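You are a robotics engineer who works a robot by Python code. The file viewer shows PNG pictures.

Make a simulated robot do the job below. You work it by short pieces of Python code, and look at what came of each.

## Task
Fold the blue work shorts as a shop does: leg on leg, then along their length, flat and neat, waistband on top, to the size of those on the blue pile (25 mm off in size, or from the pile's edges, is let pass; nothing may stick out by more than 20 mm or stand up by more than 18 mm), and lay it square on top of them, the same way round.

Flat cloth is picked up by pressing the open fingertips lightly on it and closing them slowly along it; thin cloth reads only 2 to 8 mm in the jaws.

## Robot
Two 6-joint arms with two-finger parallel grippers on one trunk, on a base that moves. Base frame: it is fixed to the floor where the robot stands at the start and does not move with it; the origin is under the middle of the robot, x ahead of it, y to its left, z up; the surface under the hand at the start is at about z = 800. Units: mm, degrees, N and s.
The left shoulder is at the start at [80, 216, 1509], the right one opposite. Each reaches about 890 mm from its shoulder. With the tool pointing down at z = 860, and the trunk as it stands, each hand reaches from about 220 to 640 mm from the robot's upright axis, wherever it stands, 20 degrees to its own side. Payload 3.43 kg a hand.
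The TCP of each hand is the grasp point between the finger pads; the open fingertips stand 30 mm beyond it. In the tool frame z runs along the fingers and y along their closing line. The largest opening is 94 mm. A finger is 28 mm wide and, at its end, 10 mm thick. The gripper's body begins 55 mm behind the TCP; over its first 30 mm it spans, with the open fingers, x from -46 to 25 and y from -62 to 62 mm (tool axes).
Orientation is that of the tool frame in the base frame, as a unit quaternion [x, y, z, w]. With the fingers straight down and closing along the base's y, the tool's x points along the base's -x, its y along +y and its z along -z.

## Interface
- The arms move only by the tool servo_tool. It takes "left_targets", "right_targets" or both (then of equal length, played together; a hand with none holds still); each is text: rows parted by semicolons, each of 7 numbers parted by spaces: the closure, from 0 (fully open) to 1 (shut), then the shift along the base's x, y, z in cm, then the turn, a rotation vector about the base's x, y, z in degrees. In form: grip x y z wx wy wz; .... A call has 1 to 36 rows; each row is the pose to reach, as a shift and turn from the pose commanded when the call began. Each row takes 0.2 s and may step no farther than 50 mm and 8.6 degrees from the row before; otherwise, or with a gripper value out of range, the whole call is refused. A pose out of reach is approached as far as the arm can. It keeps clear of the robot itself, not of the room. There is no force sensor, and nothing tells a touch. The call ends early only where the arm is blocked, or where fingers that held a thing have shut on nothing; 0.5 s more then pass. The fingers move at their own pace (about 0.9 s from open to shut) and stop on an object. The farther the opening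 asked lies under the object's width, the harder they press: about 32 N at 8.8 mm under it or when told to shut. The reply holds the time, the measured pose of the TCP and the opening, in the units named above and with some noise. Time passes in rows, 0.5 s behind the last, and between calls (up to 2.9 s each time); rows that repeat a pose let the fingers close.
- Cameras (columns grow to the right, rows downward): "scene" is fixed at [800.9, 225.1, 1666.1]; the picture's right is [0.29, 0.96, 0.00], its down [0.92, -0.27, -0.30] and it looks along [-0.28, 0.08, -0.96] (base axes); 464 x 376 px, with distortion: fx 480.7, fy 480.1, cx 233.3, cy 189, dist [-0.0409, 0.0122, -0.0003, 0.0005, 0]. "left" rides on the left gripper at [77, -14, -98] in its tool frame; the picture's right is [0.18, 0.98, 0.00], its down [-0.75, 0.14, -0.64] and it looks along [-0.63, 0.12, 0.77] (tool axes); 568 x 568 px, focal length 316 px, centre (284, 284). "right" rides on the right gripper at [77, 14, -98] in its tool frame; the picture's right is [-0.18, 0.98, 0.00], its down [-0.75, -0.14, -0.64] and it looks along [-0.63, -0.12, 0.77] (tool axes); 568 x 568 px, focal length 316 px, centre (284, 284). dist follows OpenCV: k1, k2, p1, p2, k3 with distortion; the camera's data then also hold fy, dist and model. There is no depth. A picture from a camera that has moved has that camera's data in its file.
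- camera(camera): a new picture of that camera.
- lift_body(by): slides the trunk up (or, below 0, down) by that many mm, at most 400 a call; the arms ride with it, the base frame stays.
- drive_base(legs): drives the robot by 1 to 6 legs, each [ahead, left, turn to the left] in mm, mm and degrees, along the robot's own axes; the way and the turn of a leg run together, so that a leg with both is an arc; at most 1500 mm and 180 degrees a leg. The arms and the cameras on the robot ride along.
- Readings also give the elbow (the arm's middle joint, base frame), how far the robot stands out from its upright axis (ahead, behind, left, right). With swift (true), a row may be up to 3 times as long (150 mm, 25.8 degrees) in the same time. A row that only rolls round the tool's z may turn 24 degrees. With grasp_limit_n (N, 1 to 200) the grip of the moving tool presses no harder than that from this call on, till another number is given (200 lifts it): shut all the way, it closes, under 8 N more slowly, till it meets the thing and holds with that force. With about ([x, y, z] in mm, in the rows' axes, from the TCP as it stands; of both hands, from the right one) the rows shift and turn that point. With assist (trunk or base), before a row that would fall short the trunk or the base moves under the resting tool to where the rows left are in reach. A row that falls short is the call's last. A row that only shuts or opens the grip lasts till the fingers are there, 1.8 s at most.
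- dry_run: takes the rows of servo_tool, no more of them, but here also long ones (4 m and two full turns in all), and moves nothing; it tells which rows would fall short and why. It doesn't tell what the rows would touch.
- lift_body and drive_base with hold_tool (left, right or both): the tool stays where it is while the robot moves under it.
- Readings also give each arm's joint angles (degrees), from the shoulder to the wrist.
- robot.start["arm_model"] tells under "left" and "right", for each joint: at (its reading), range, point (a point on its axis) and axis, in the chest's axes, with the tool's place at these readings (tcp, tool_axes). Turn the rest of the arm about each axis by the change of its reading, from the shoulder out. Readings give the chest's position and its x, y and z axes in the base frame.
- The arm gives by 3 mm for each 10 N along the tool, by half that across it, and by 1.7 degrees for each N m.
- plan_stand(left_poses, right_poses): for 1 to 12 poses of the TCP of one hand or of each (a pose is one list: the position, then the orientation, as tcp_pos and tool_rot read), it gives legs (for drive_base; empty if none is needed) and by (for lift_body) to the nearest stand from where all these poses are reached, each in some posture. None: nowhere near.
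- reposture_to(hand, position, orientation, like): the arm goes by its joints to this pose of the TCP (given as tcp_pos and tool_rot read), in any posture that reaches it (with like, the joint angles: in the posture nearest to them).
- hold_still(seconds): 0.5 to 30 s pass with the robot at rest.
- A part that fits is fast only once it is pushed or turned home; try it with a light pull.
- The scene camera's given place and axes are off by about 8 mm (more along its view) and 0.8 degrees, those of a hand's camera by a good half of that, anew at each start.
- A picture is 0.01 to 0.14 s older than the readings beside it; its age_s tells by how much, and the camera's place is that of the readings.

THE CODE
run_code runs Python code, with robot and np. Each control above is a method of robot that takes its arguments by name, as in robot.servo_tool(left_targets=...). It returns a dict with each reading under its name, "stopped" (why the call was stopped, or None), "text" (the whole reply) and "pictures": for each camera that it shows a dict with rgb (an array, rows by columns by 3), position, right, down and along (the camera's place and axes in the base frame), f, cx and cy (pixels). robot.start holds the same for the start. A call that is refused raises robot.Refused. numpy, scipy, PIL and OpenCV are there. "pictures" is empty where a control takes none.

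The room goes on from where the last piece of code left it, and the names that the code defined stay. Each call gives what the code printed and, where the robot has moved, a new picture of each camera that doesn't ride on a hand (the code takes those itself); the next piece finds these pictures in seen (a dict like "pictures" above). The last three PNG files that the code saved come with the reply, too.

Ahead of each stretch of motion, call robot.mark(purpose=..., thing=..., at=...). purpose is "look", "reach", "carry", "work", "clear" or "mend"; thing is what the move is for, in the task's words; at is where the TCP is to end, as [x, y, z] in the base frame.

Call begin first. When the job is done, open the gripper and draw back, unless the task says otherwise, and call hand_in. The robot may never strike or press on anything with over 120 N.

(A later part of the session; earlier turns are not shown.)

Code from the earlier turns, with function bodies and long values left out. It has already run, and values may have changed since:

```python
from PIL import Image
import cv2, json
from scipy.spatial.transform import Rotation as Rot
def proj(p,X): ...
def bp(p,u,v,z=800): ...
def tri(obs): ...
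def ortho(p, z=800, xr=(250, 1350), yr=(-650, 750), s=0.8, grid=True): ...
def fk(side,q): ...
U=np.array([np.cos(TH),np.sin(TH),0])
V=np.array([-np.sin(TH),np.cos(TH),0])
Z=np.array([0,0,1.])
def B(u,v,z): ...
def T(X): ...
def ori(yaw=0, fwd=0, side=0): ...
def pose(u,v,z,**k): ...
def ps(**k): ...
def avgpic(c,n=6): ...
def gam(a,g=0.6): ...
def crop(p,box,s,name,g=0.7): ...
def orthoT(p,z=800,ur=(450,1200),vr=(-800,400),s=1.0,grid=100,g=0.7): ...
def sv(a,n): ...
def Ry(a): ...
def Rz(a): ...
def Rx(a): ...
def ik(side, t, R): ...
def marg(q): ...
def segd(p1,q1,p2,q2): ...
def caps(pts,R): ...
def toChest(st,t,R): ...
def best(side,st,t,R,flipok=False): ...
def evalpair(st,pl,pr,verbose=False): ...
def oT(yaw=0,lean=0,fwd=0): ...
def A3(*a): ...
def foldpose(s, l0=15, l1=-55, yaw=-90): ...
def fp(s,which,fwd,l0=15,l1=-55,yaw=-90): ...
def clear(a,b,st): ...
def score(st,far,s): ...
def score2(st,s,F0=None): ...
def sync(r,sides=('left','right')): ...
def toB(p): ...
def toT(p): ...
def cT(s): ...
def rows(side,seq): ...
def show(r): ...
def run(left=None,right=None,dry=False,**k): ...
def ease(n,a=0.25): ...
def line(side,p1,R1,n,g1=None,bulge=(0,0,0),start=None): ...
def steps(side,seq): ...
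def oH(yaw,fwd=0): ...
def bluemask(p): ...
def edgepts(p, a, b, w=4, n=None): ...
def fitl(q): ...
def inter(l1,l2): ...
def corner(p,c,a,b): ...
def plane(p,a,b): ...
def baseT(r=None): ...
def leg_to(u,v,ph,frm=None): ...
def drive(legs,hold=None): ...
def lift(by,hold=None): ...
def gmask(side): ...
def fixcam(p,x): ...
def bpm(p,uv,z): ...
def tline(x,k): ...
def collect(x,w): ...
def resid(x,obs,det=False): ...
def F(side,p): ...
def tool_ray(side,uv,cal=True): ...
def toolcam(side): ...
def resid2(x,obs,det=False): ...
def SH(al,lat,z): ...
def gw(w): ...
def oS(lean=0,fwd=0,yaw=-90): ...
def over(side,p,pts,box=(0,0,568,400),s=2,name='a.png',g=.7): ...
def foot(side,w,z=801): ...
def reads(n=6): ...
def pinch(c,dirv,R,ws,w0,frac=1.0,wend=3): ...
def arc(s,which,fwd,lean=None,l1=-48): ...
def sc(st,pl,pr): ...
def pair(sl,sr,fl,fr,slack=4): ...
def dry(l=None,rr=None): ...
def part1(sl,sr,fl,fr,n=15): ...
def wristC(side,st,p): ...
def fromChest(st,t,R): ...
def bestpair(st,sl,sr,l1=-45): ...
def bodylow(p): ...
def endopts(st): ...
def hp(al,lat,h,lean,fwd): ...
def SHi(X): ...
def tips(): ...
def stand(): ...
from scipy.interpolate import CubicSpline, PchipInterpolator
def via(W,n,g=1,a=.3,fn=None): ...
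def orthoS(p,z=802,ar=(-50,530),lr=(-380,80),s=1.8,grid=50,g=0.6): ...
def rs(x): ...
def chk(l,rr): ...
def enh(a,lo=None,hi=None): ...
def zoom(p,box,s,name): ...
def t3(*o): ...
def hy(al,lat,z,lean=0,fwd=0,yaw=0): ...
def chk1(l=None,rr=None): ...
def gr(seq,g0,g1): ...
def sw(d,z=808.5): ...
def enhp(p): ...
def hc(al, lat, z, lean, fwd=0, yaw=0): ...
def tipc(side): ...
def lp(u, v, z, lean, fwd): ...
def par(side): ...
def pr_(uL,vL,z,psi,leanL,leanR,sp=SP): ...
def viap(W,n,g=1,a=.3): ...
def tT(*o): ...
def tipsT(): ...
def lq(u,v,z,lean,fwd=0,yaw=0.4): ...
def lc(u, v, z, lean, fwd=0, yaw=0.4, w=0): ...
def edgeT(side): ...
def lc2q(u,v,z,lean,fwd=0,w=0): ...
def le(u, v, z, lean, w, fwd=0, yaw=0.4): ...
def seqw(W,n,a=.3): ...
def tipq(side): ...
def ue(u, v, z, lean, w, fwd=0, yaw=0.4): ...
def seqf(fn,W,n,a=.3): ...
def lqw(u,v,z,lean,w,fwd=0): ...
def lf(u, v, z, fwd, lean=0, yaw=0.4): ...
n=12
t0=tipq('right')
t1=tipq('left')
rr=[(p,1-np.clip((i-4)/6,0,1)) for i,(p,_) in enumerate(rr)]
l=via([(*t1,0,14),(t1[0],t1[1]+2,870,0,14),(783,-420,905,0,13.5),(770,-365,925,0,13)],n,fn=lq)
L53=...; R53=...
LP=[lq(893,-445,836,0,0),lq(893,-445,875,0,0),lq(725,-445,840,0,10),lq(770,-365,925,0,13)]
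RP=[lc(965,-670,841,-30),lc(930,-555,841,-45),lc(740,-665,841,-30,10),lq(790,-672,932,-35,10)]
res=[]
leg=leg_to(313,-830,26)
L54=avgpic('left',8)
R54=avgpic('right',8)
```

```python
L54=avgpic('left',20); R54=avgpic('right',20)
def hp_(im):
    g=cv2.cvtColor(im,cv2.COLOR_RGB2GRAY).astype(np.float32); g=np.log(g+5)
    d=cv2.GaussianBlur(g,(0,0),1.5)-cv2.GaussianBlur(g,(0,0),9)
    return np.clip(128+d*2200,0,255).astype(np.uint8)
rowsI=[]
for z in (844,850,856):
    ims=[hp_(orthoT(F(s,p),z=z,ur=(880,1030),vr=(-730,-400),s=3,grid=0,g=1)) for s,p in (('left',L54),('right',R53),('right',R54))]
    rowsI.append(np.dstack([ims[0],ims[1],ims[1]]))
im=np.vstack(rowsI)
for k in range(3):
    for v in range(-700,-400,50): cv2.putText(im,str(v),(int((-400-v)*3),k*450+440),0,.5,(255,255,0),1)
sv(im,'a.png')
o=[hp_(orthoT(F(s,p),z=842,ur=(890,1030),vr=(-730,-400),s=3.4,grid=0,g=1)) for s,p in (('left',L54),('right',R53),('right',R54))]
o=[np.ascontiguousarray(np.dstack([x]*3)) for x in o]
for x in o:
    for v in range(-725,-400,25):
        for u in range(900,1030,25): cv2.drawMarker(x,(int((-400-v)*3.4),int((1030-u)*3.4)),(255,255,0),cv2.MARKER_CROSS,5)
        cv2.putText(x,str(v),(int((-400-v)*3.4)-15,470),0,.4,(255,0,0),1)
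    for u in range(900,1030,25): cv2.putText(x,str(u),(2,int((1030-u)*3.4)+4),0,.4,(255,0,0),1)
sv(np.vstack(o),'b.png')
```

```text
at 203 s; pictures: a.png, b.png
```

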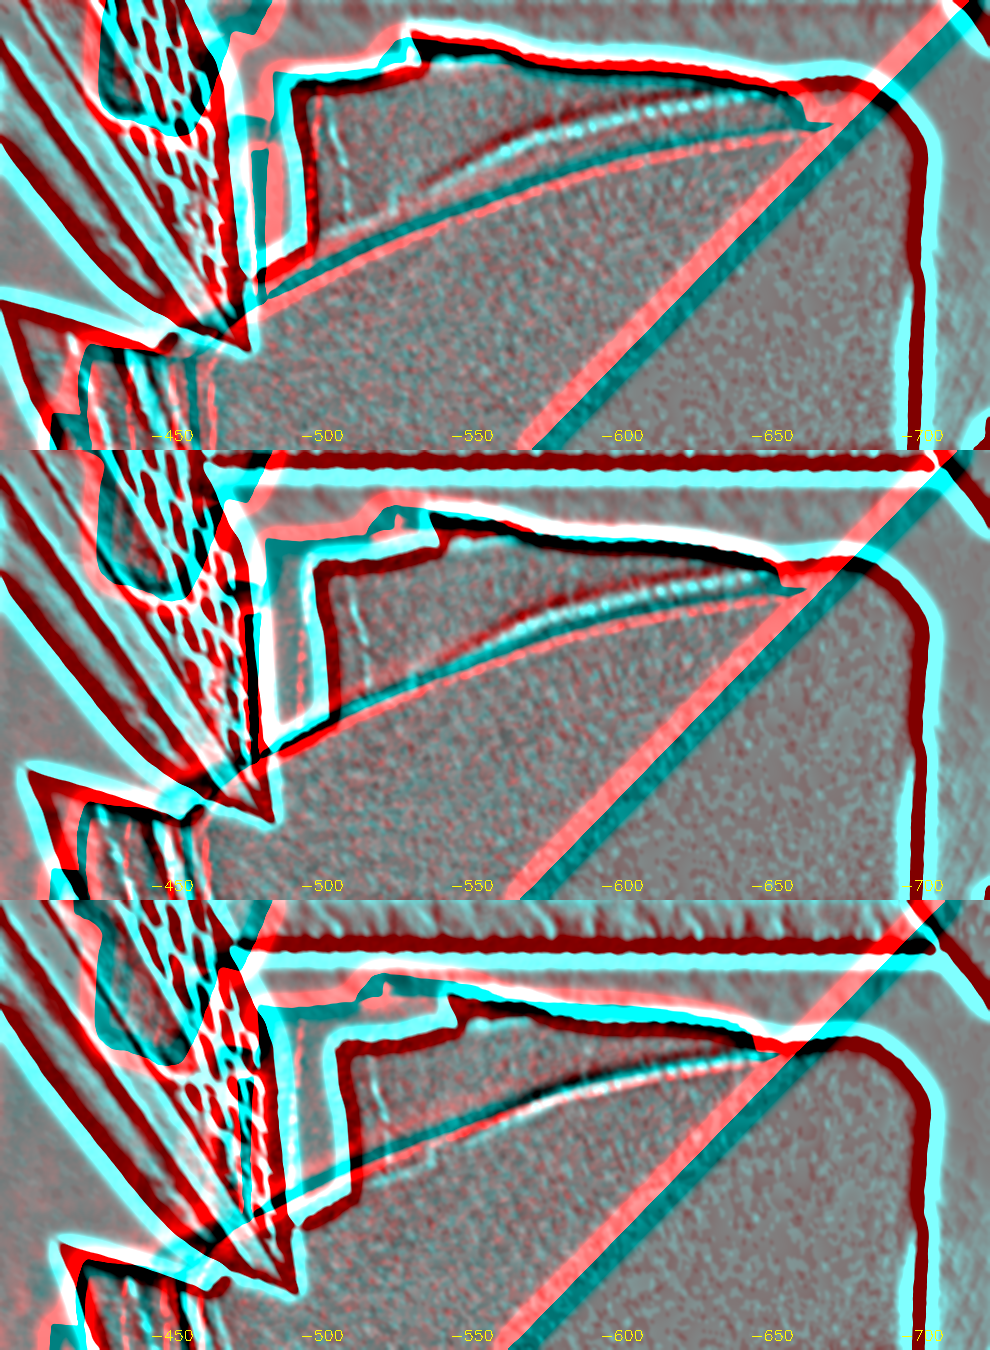

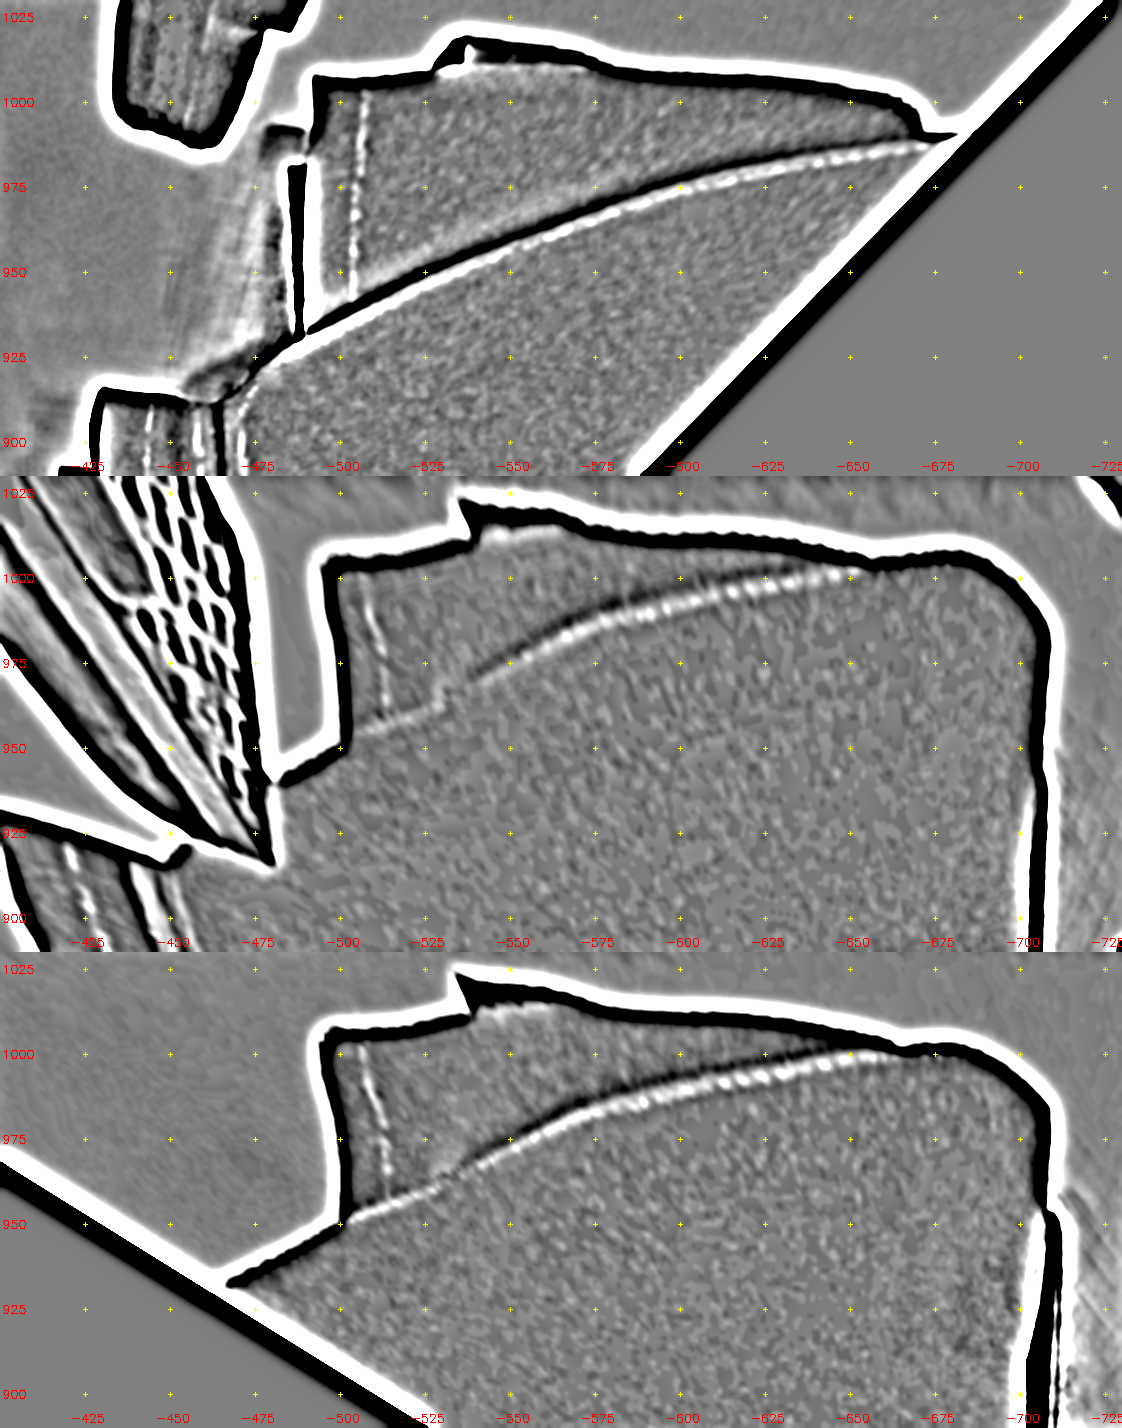

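```python
def texo(s,p,z,ur,vr,sc_=1.0):
    H_=int((ur[1]-ur[0])*sc_);W_=int((vr[1]-vr[0])*sc_)
    us=ur[1]-np.arange(H_)/sc_; vs=vr[1]-np.arange(W_)/sc_
    A,Bv=np.meshgrid(us,vs,indexing='ij'); X=A[...,None]*U+Bv[...,None]*V+z*Z
    uv=proj(F(s,p),X).astype(np.float32)
    g=np.log(p['rgb'].astype(np.float32).mean(2)+5)
    im=cv2.remap(g,uv[...,0],uv[...,1],cv2.INTER_CUBIC,borderMode=cv2.BORDER_REPLICATE)
    ok=(uv[...,0]>3)&(uv[...,0]<564)&(uv[...,1]>3)&(uv[...,1]<345)
    d=cv2.GaussianBlur(im,(0,0),1.0*sc_)-cv2.GaussianBlur(im,(0,0),4*sc_)
    d=np.clip(d,-.012,.012)
    return d*ok,ok
def hmap(views,ur=(700,1030),vr=(-720,-400),zs=np.arange(828,872,1.),sig=9):
    S=[]
    for z in zs:
        t=[texo(s,p,z,ur,vr) for s,p in views]; acc=0; cnt=0
        for i in range(len(t)):
            for j in range(i+1,len(t)):
                a,b=t[i][0],t[j][0]; m=(t[i][1]&t[j][1]).astype(np.float32)
                G=lambda x:cv2.GaussianBlur(x.astype(np.float32),(0,0),sig)
                acc=acc+m*G(a*b*m)/np.sqrt(G(a*a*m)*G(b*b*m)+1e-14); cnt=cnt+m
        S.append(acc/np.maximum(cnt,1))
    S=np.array(S); return zs[S.argmax(0)],S.max(0)
def showh(h,c,name,ur=(700,1030),vr=(-720,-400),th=.3):
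    im=cv2.applyColorMap(np.clip((h-830)/35*255,0,255).astype(np.uint8),cv2.COLORMAP_TURBO)[...,::-1].copy(); im[c<th]=40
    im=cv2.resize(im,None,fx=3,fy=3,interpolation=cv2.INTER_NEAREST)
    for u in range(720,1030,20):
        for v in range(-700,-400,20):
            i,j=ur[1]-u,vr[1]-v
            if c[i,j]>th: cv2.putText(im,str(int(h[i,j]-800)),(j*3-8,i*3+4),0,.42,(0,0,0),1)
        cv2.putText(im,str(u),(0,(ur[1]-u)*3+4),0,.4,(255,255,255),1)
    for v in range(-700,-400,40): cv2.putText(im,str(v),((vr[1]-v)*3-18,985),0,.4,(255,255,255),1)
    sv(im,name)
h,c=hmap([('right',R53),('right',R54)]); showh(h,c,'a.png')
h2,c2=hmap([('left',L53),('left',L54),('right',R53)]); showh(h2,c2,'b.png',th=.22)
```

```text
at 203 s; pictures: a.png, b.png
```

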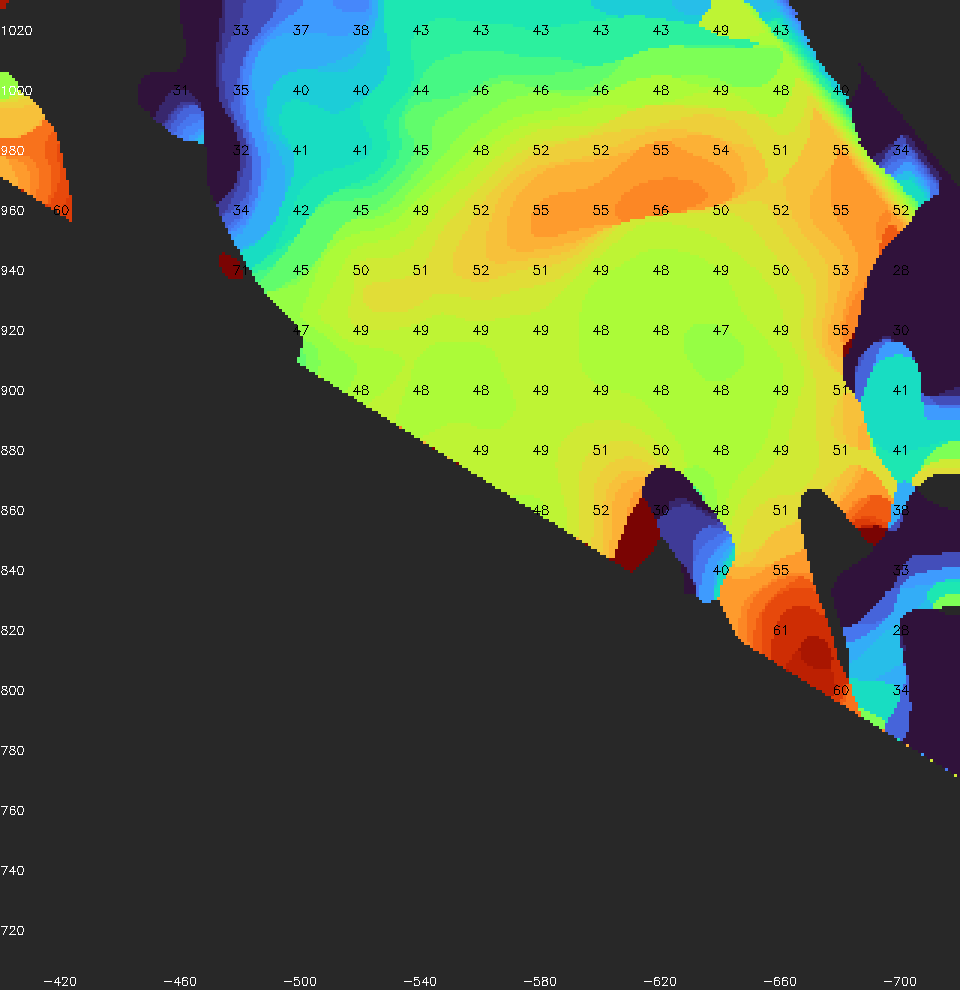

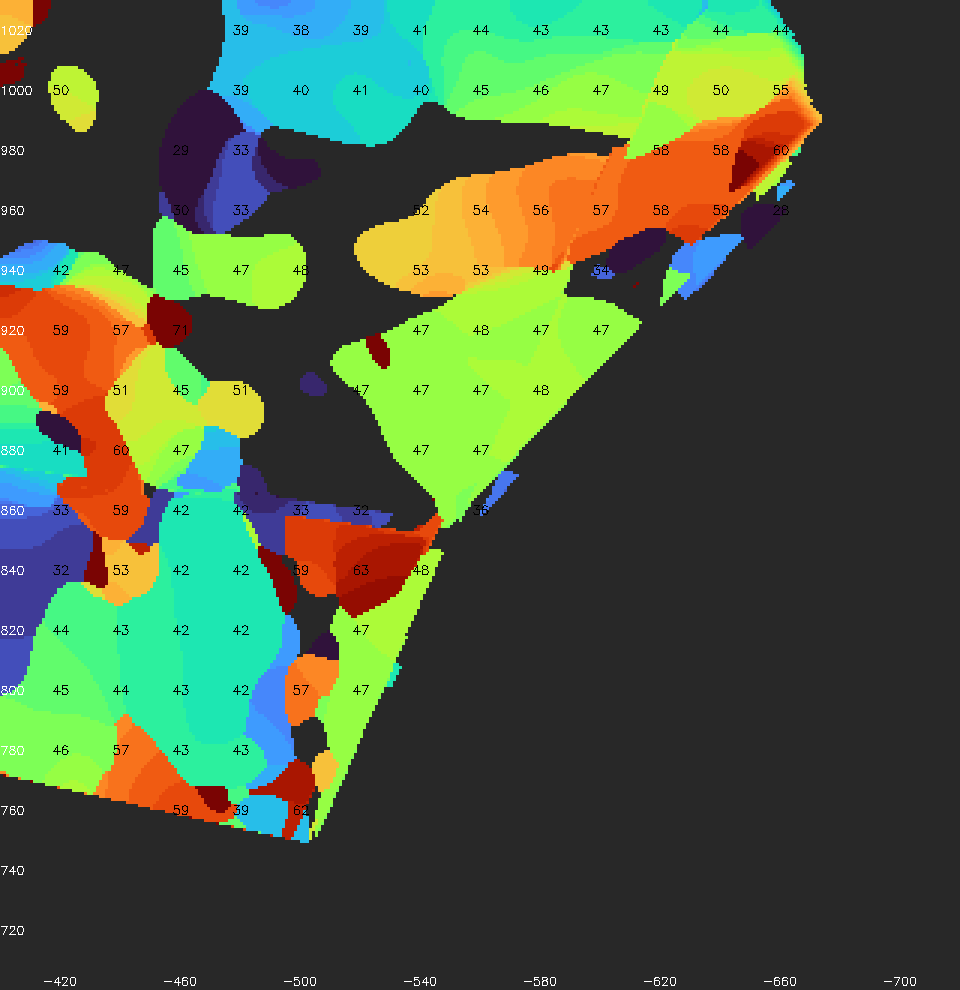

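```python
def slerp_seq(p0,W,n,a=.3):
    # W: list of (pos,R) poses after p0; spline on tip position and rotation vector
    P=[p0]+W; R0=p0[1]
    D=np.array([np.r_[p+30*R[:,2],Rot.from_matrix(R@R0.T).as_rotvec()] for p,R in P])
    cs=CubicSpline(np.linspace(0,1,len(D)),D,bc_type='natural') if len(D)>2 else (lambda e:D[0]+(D[1]-D[0])*e)
    out=[]
    for e in ease(n,a):
        d=cs(e); R=Rot.from_rotvec(d[3:]).as_matrix()@R0; out.append((d[:3]-30*R[:,2],R))
    return out
n=9
pl=slerp_seq(cT('left'),[lq(905,-449,890,0,5,-6),lq(894,-452,866,0,0)],n)
l=[(p,gw(30)) for p in pl]+via([(894,-452,866,0,0),(895,-452,836.3,0,0)],6,g=gw(30),fn=lq)
pr=slerp_seq(cT('right'),[lq(845,-655,905,-43,0)],n+2)
rr=[(p,gw(94)+(gw(60)-gw(94))*(i+1)/len(pr)) for i,p in enumerate(pr)]; rr+=[rr[-1]]*4
if chk1(l,rr):
    robot.mark(purpose="work",thing="raised waistband corner of the blue shorts, pressed flat",at=[float(x) for x in toB(l[-1][0])[0]])
    run(l,rr)
    L55=avgpic('left',8); R55=avgpic('right',8)
    sv(np.hstack([cv2.resize(gam(L55['rgb'],.6),None,fx=1.6,fy=1.6,interpolation=cv2.INTER_CUBIC),cv2.resize(gam(R55['rgb'],.6),None,fx=1.6,fy=1.6,interpolation=cv2.INTER_CUBIC)]),'a.png')
```

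```text
L [13.6  4.7] low 921
R [10.3  3.6] low 925
min margins [14 15 73] [4 0 0]
every row is in reach
left T [ 894.9 -453.1  868.7] err [-0.1 -1.1  2.4] rot err 0.2 w 30.1 q [-12.  50.   0.  44.  -0. -94. -13.]
right T [ 844.7 -676.2  927.3] err [-0.5 -0.8  0.4] rot err 0.2 w 60.3 q [  1.  12.   0. 109.  38. -98.  38.]
t 206.2 base T [ 315.9 -827.4] ph 26.0 H 1292.6
left joints allow a turn about the tool's z of: [150.0, -180.0]
right joints allow a turn about the tool's z of: [130.0, -210.0]
at 206 s; pictures: scene, a.png
```

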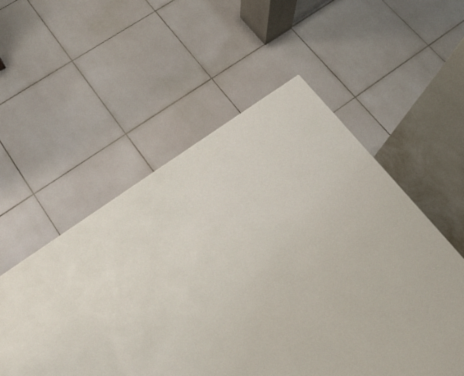

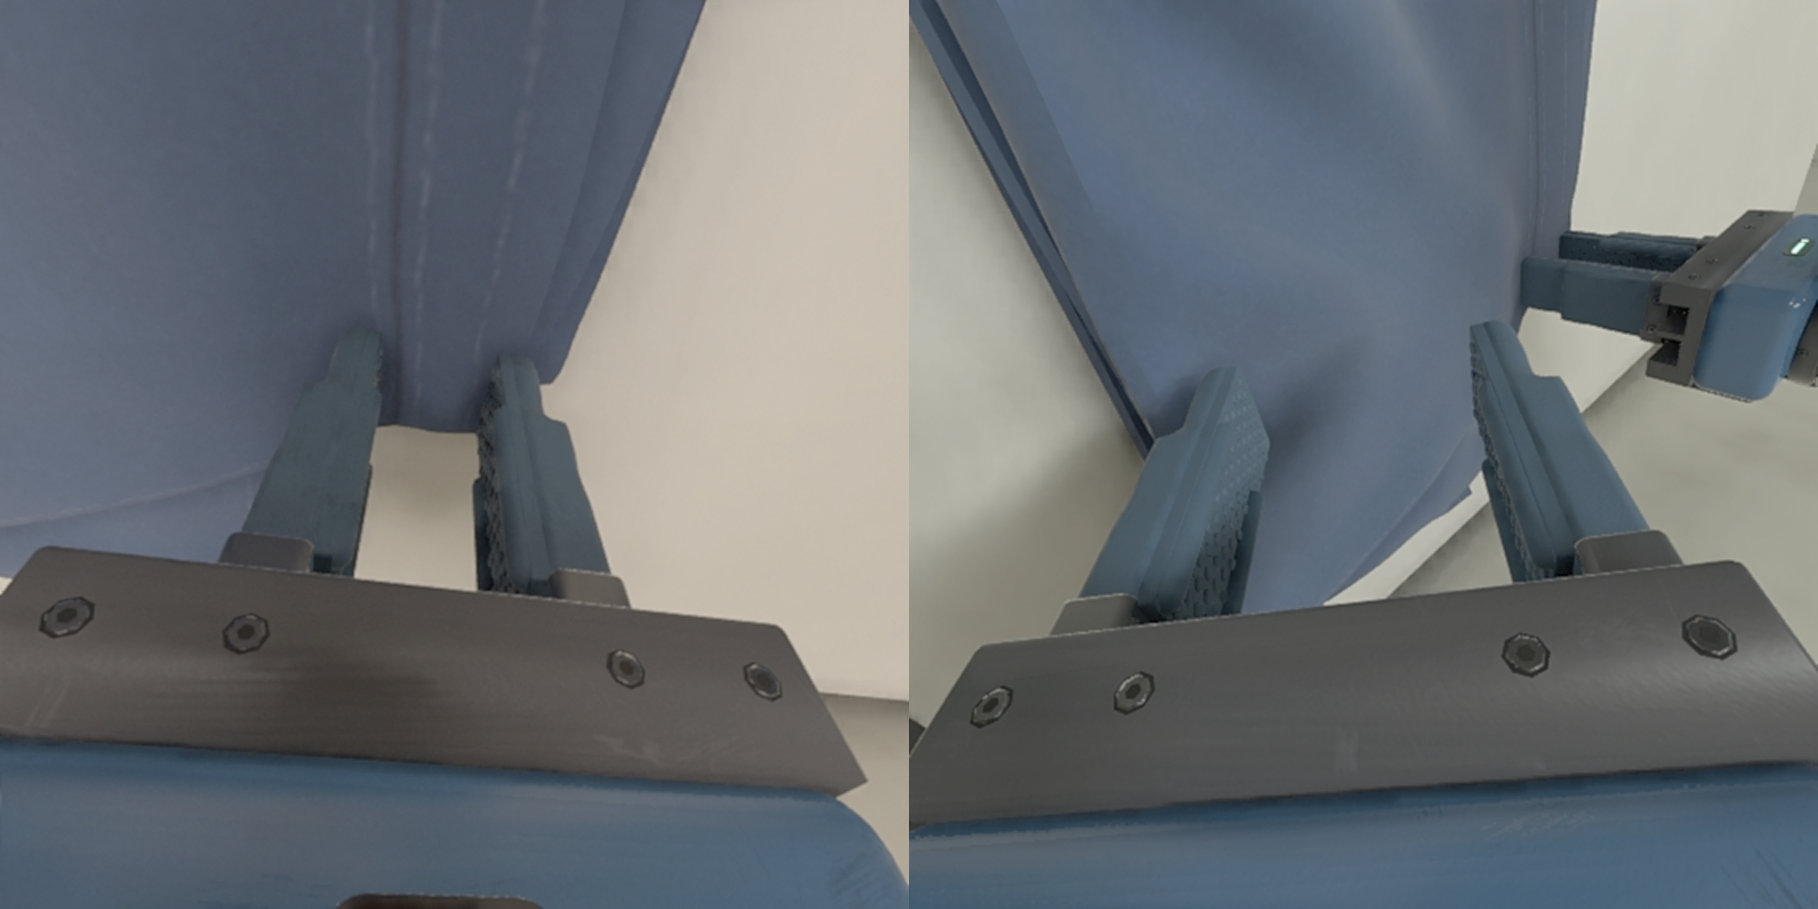

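```python
l=[(lq(895,-452,837.4,0,0),gw(30)),(lq(895,-453,837.6,0,0),gw(26)),(lq(895,-454.5,837.6,0,0),gw(22)),(lq(895,-455,837.6,0,0),gw(22))]
if chk1(l,None):
    robot.mark(purpose="work",thing="raised waistband corner of the blue shorts, pressed flat",at=[float(x) for x in toB(l[-1][0])[0]])
    run(l,None)
    L56=avgpic('left',8); R56=avgpic('right',8)
    a=np.array(Image.fromarray(gam(L55['rgb'],.5)).crop((180,120,400,320)).resize((880,800),Image.BICUBIC))
    b=np.array(Image.fromarray(gam(L56['rgb'],.5)).crop((180,120,400,320)).resize((880,800),Image.BICUBIC))
    sv(np.hstack([a,b]),'a.png')
    crop(R56,(340,80,500,240),5,'b.png',g=.5)
```

```text
L [1.5 0. ] low 922
min margins [17 17 85] [0 0 0]
every row is in reach
left T [ 894.7 -455.8  869.1] err [-0.3 -0.8  1.5] rot err 0.3 w 21.4 q [-13.  50.   0.  45.  -0. -95. -13.]
right T [ 844.9 -676.1  927.1] err [-0.3 -0.6  0.2] rot err 0.2 w 60.3 q [  1.  12.   0. 109.  38. -98.  38.]
t 207.8 base T [ 315.9 -827.4] ph 26.0 H 1292.5
left joints allow a turn about the tool's z of: [160.0, -180.0]
at 208 s; pictures: scene, a.png, b.png
```

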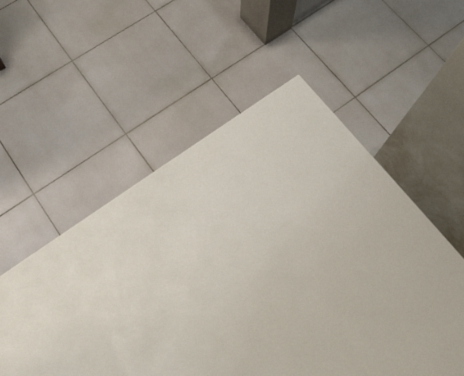

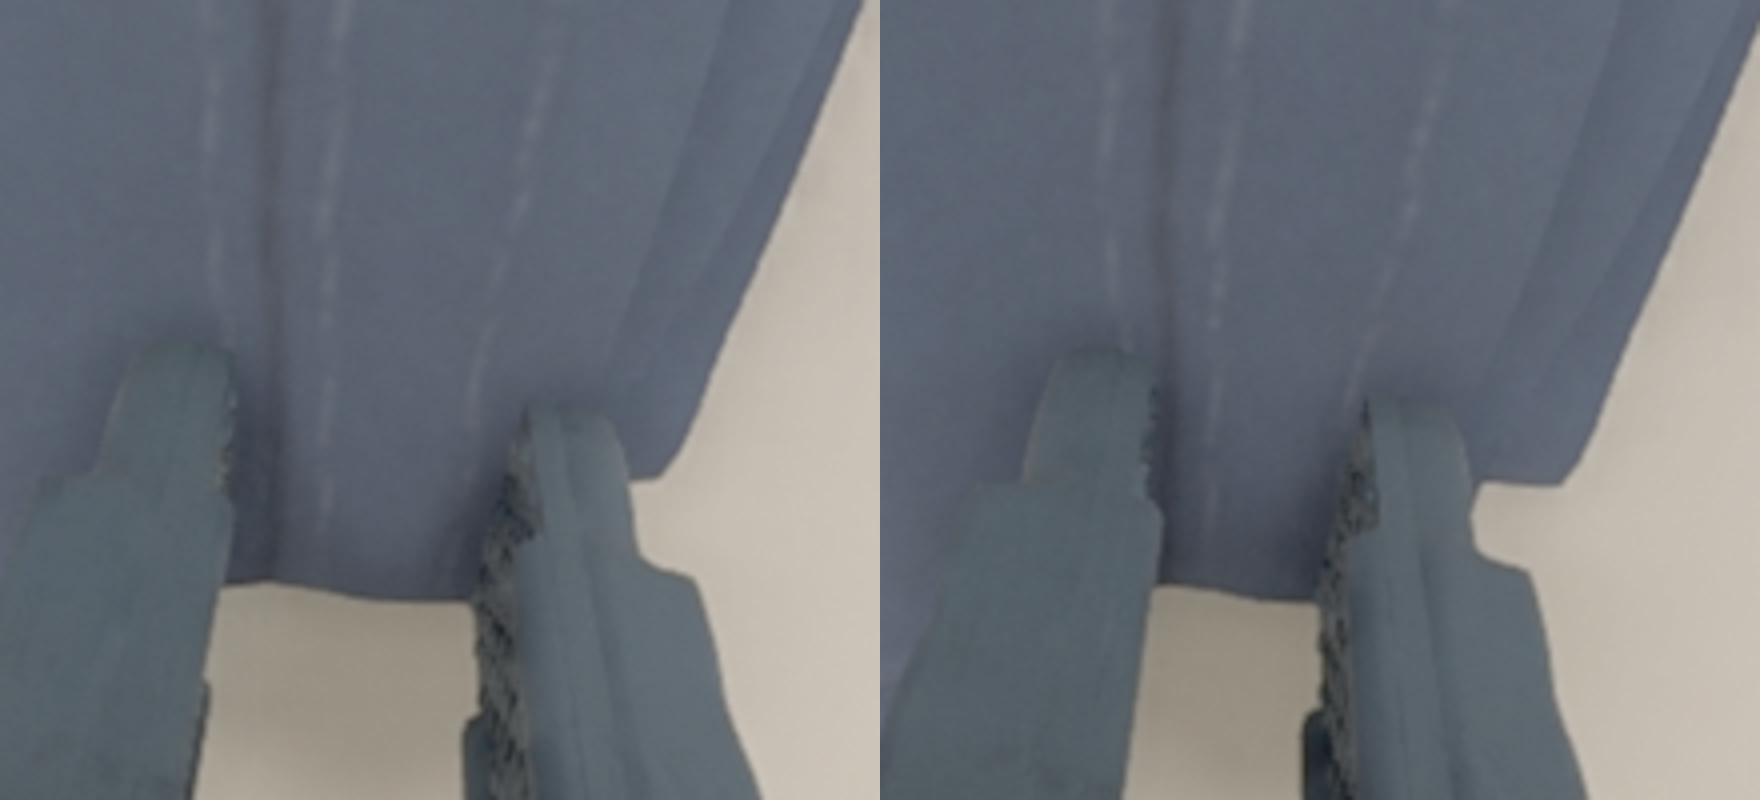

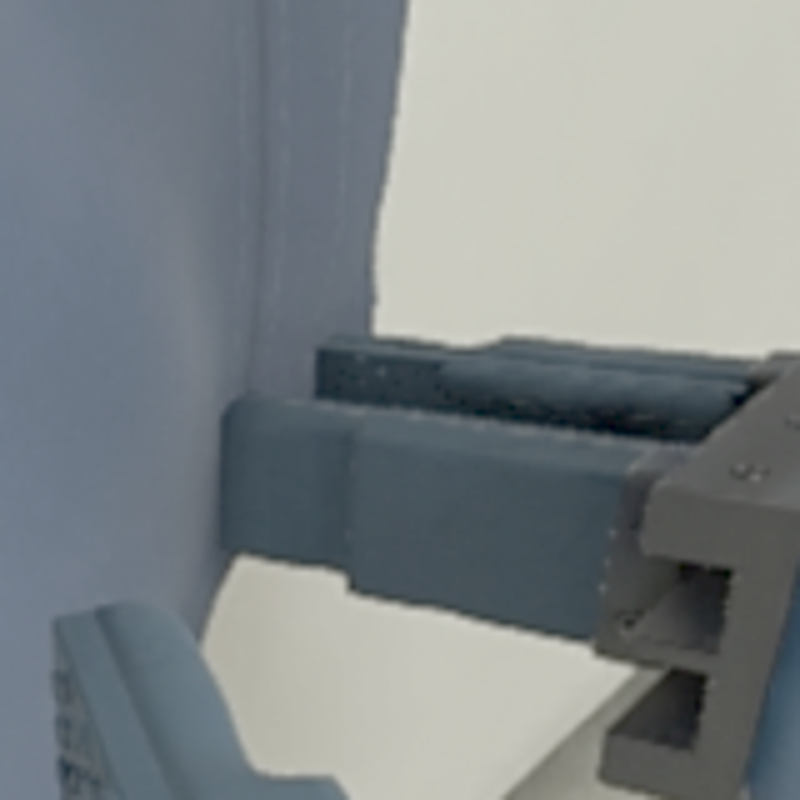

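```python
l=[(lq(895,-455,837.0,2.5,0),gw(22)),(lq(895,-455,836.4,4.5,0),gw(22)),(lq(895,-455,836.4,4.5,0),gw(18.5)),(lq(895,-456.3,836.4,4.5,0),gw(15)),(lq(895,-457.5,836.5,4.5,0),gw(15))]
if chk1(l,None):
    run(l,None)
    L57=avgpic('left',8); R57=avgpic('right',8)
    a=np.array(Image.fromarray(gam(L56['rgb'],.5)).crop((180,120,400,320)).resize((880,800),Image.BICUBIC))
    b=np.array(Image.fromarray(gam(L57['rgb'],.5)).crop((180,120,400,320)).resize((880,800),Image.BICUBIC))
    sv(np.hstack([a,b]),'a.png')
    crop(R57,(340,80,500,240),5,'b.png',g=.5)
```

```text
L [1.5 2.5] low 916
min margins [14 17 85] [1 0 0]
every row is in reach
left T [ 895.2 -455.4  868.8] err [ 0.2 -0.3  2.4] rot err 0.5 w 15.1 q [-11.  51.   0.  43.   4. -94. -14.]
right T [ 844.7 -676.   927.3] err [-0.5 -0.5  0.4] rot err 0.2 w 60.3 q [  1.  12.   0. 109.  38. -98.  38.]
t 209.9 base T [ 315.9 -827.4] ph 26.0 H 1292.5
left joints allow a turn about the tool's z of: [150.0, -180.0]
at 210 s; pictures: scene, a.png, b.png
```

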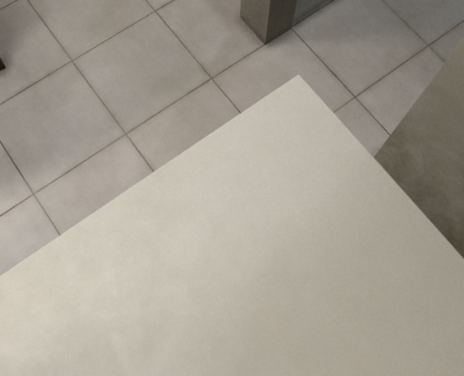

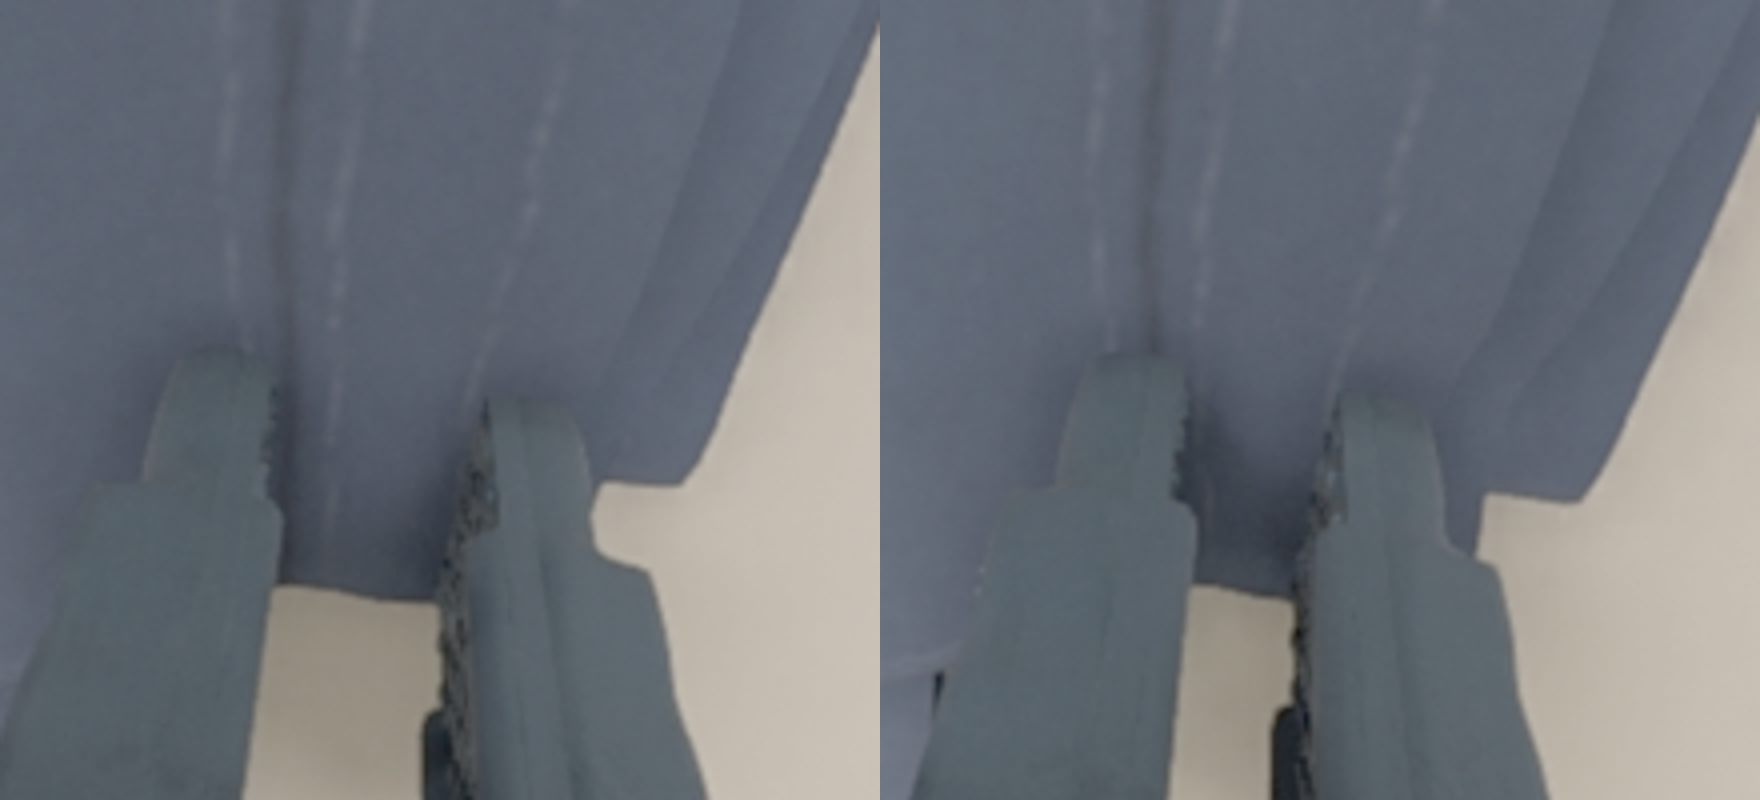

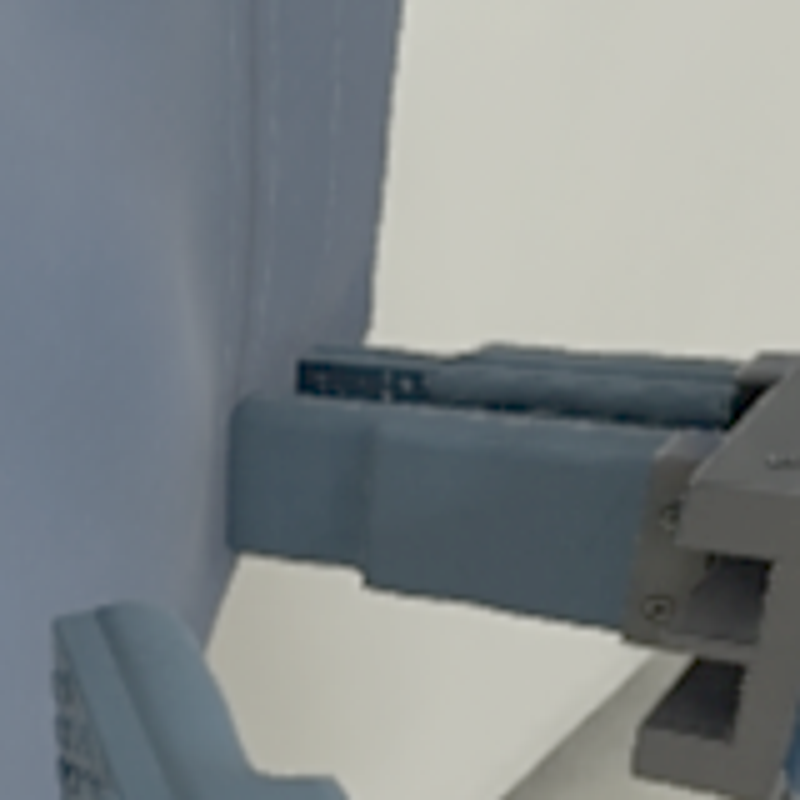

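```python
l=via([(895,-457.5,836.5,4.5,0),(893.5,-453,837.6,4.5,0),(892,-448.5,837.6,4.5,0)],5,g=gw(15),fn=lq)
if chk1(l,None):
    robot.mark(purpose="work",thing="top leg of the blue shorts, drawn tight over the fold",at=[float(x) for x in toB(l[-1][0])[0]])
    run(l,None)
    L58=avgpic('left',8); R58=avgpic('right',8)
    sv(np.hstack([orthoT(enhp(F('left',p)),z=839,ur=(810,960),vr=(-540,-390),s=4,grid=10,g=.7) for p in (L55,L57,L58)]),'a.png')
    sv(np.hstack([cv2.resize(gam(x['rgb'],.6),None,fx=1.6,fy=1.6,interpolation=cv2.INTER_CUBIC) for x in (R57,R58)]),'b.png')
```

```text
L [2.7 0. ] low 917
min margins [15 17 85] [0 0 0]
every row is in reach
left T [ 892.5 -448.1  869.2] err [ 0.5 -1.9  1.7] rot err 0.3 w 14.5 q [-10.  50.   0.  43.   4. -95. -15.]
right T [ 844.8 -676.5  927.3] err [-0.3 -1.   0.4] rot err 0.2 w 60.3 q [  1.  12.   0. 109.  38. -98.  38.]
t 211.2 base T [ 315.9 -827.4] ph 26.0 H 1292.5
left joints allow a turn about the tool's z of: [150.0, -180.0]
at 211 s; pictures: scene, a.png, b.png
```

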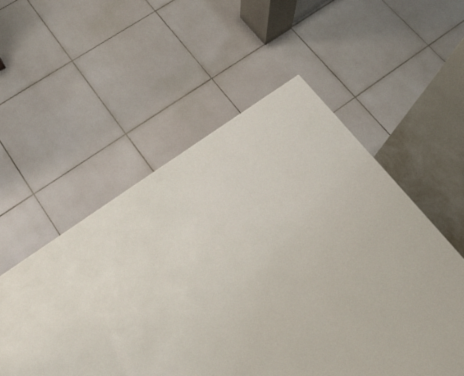

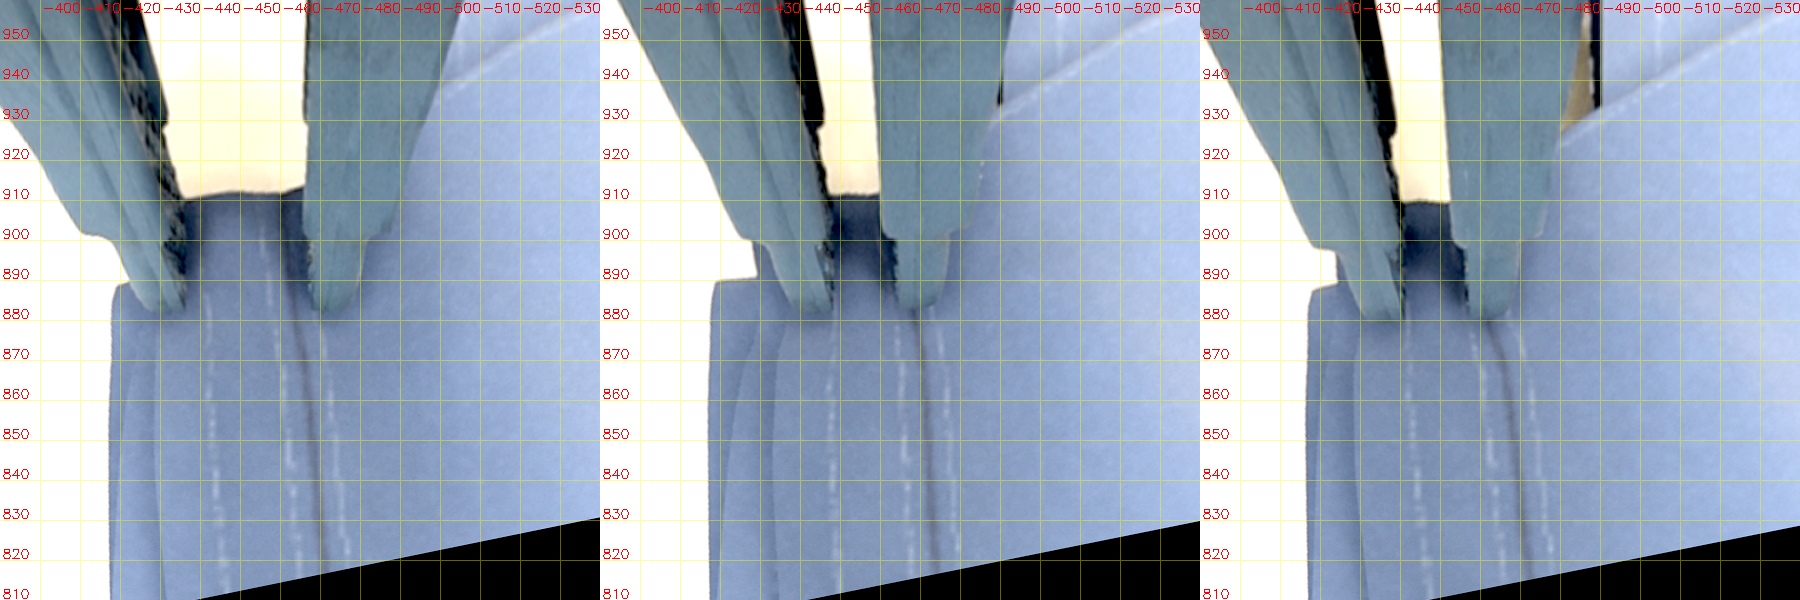

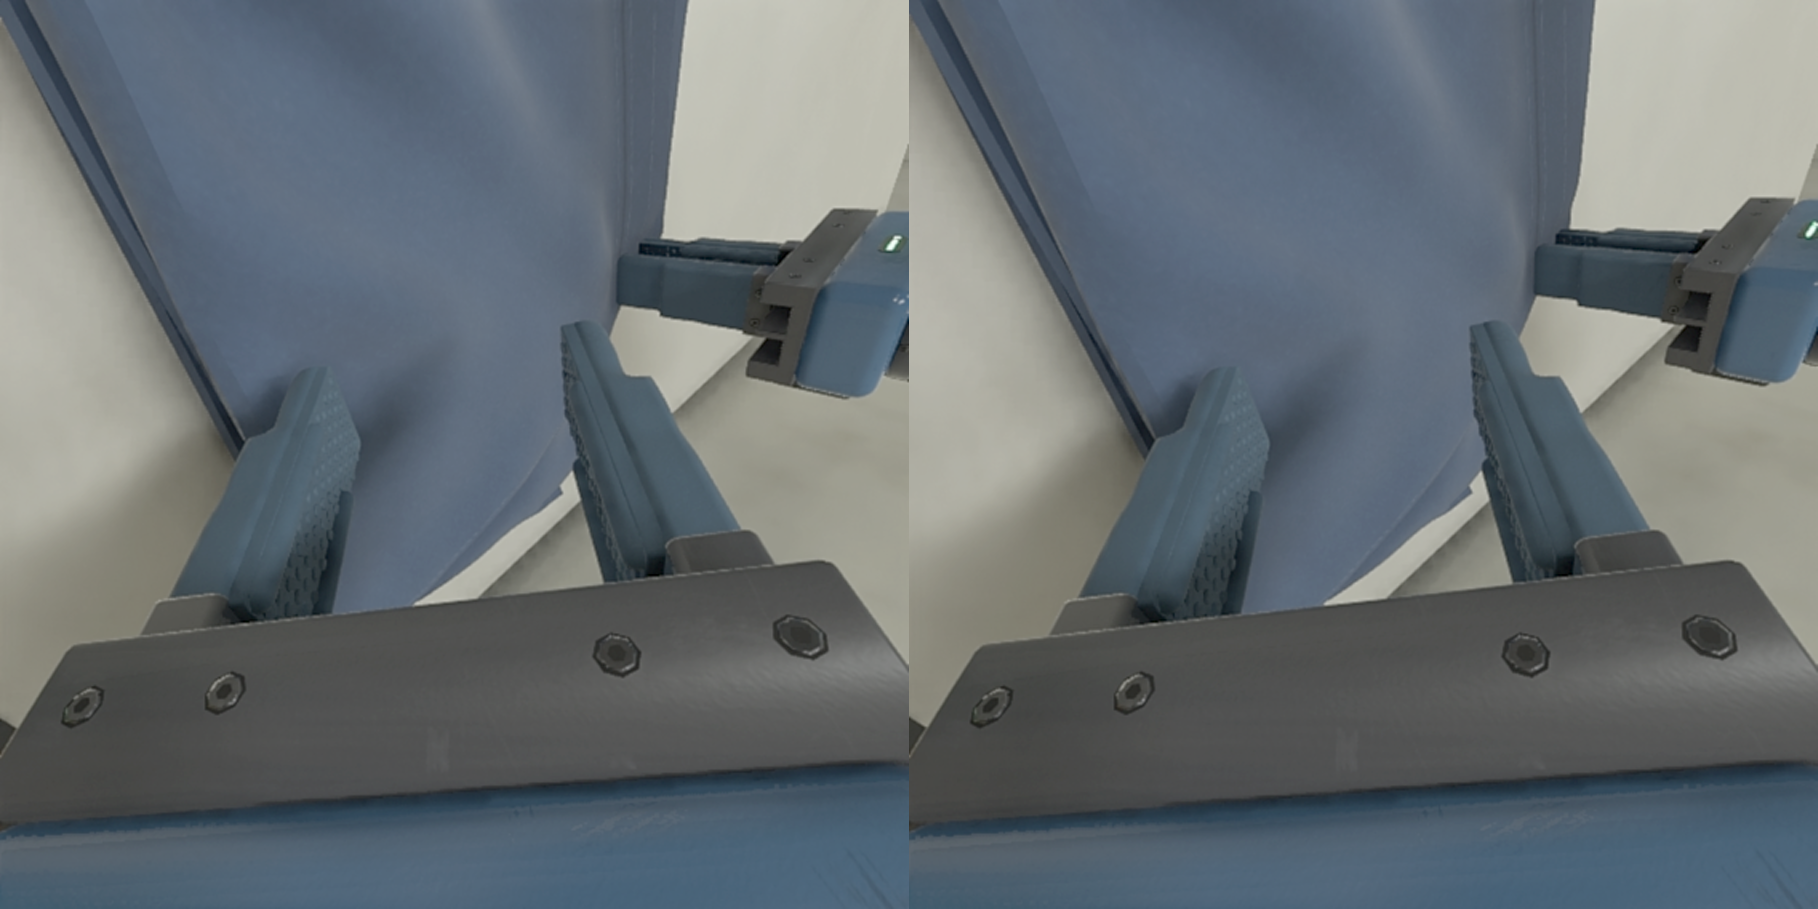

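```python
l=via([(892,-448.5,837.6,4.5,0),(889,-441,837.9,4.5,0)],4,g=gw(15),fn=lq)
if chk1(l,None):
    run(l,None)
    L59=avgpic('left',6)
    l=via([(889,-441,837.9,4.5,0),(888,-438,872,4,1),(872,-400,903,2,6),(850,-368,915,0,10)],10,g=gw(15),fn=lq)
    if chk1(l,None):
        robot.mark(purpose="clear",thing="waistband corner of the blue shorts",at=[float(x) for x in toB(l[-1][0])[0]])
        run(l,None)
    L60=avgpic('left',20); R60=avgpic('right',20)
    sv(np.hstack([cv2.resize(gam(x['rgb'],.6),None,fx=1.6,fy=1.6,interpolation=cv2.INTER_CUBIC) for x in (L60,R60)]),'a.png')
    sv(np.hstack([orthoT(F('left',L60),z=842,ur=(740,1050),vr=(-730,-380),s=2.6,grid=25,g=.55),orthoT(F('right',R60),z=842,ur=(740,1050),vr=(-730,-380),s=2.6,grid=25,g=.55)]),'b.png')
    print(T(F('left',L60)['position']),T(F('right',R60)['position']))
```

```text
L [2.8 0. ] low 918
min margins [15 17 85] [0 0 0]
every row is in reach
left T [ 889.2 -440.1  869.2] err [ 0.2 -1.5  1.4] rot err 0.2 w 14.7 q [-10.  50.   0.  44.   4. -95. -16.]
right T [ 844.8 -676.3  927.2] err [-0.4 -0.8  0.3] rot err 0.2 w 60.3 q [  1.  12.   0. 109.  38. -98.  38.]
t 212.2 base T [ 315.9 -827.4] ph 26.0 H 1292.5
left joints allow a turn about the tool's z of: [150.0, -180.0]
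L [23.5  2.5] low 920
min margins [ 8 17 85] [6 0 0]
every row is in reach
left T [ 844.6 -369.   945.1] err [-0.2 -1.   0.6] rot err 0.2 w 14.7 q [  -2.   41.    0.   75.    4. -107.  -22.]
right T [ 844.9 -676.   927.1] err [-0.3 -0.5  0.2] rot err 0.2 w 60.3 q [  1.  12.   0. 109.  38. -98.  38.]
t 214.5 base T [ 315.9 -827.4] ph 26.0 H 1292.5
left joints allow a turn about the tool's z of: [150.0, -190.0]
[ 754.1 -378.  1023.6] [ 772.1 -729.4 1003.4]
at 215 s; pictures: scene, a.png, b.png
```

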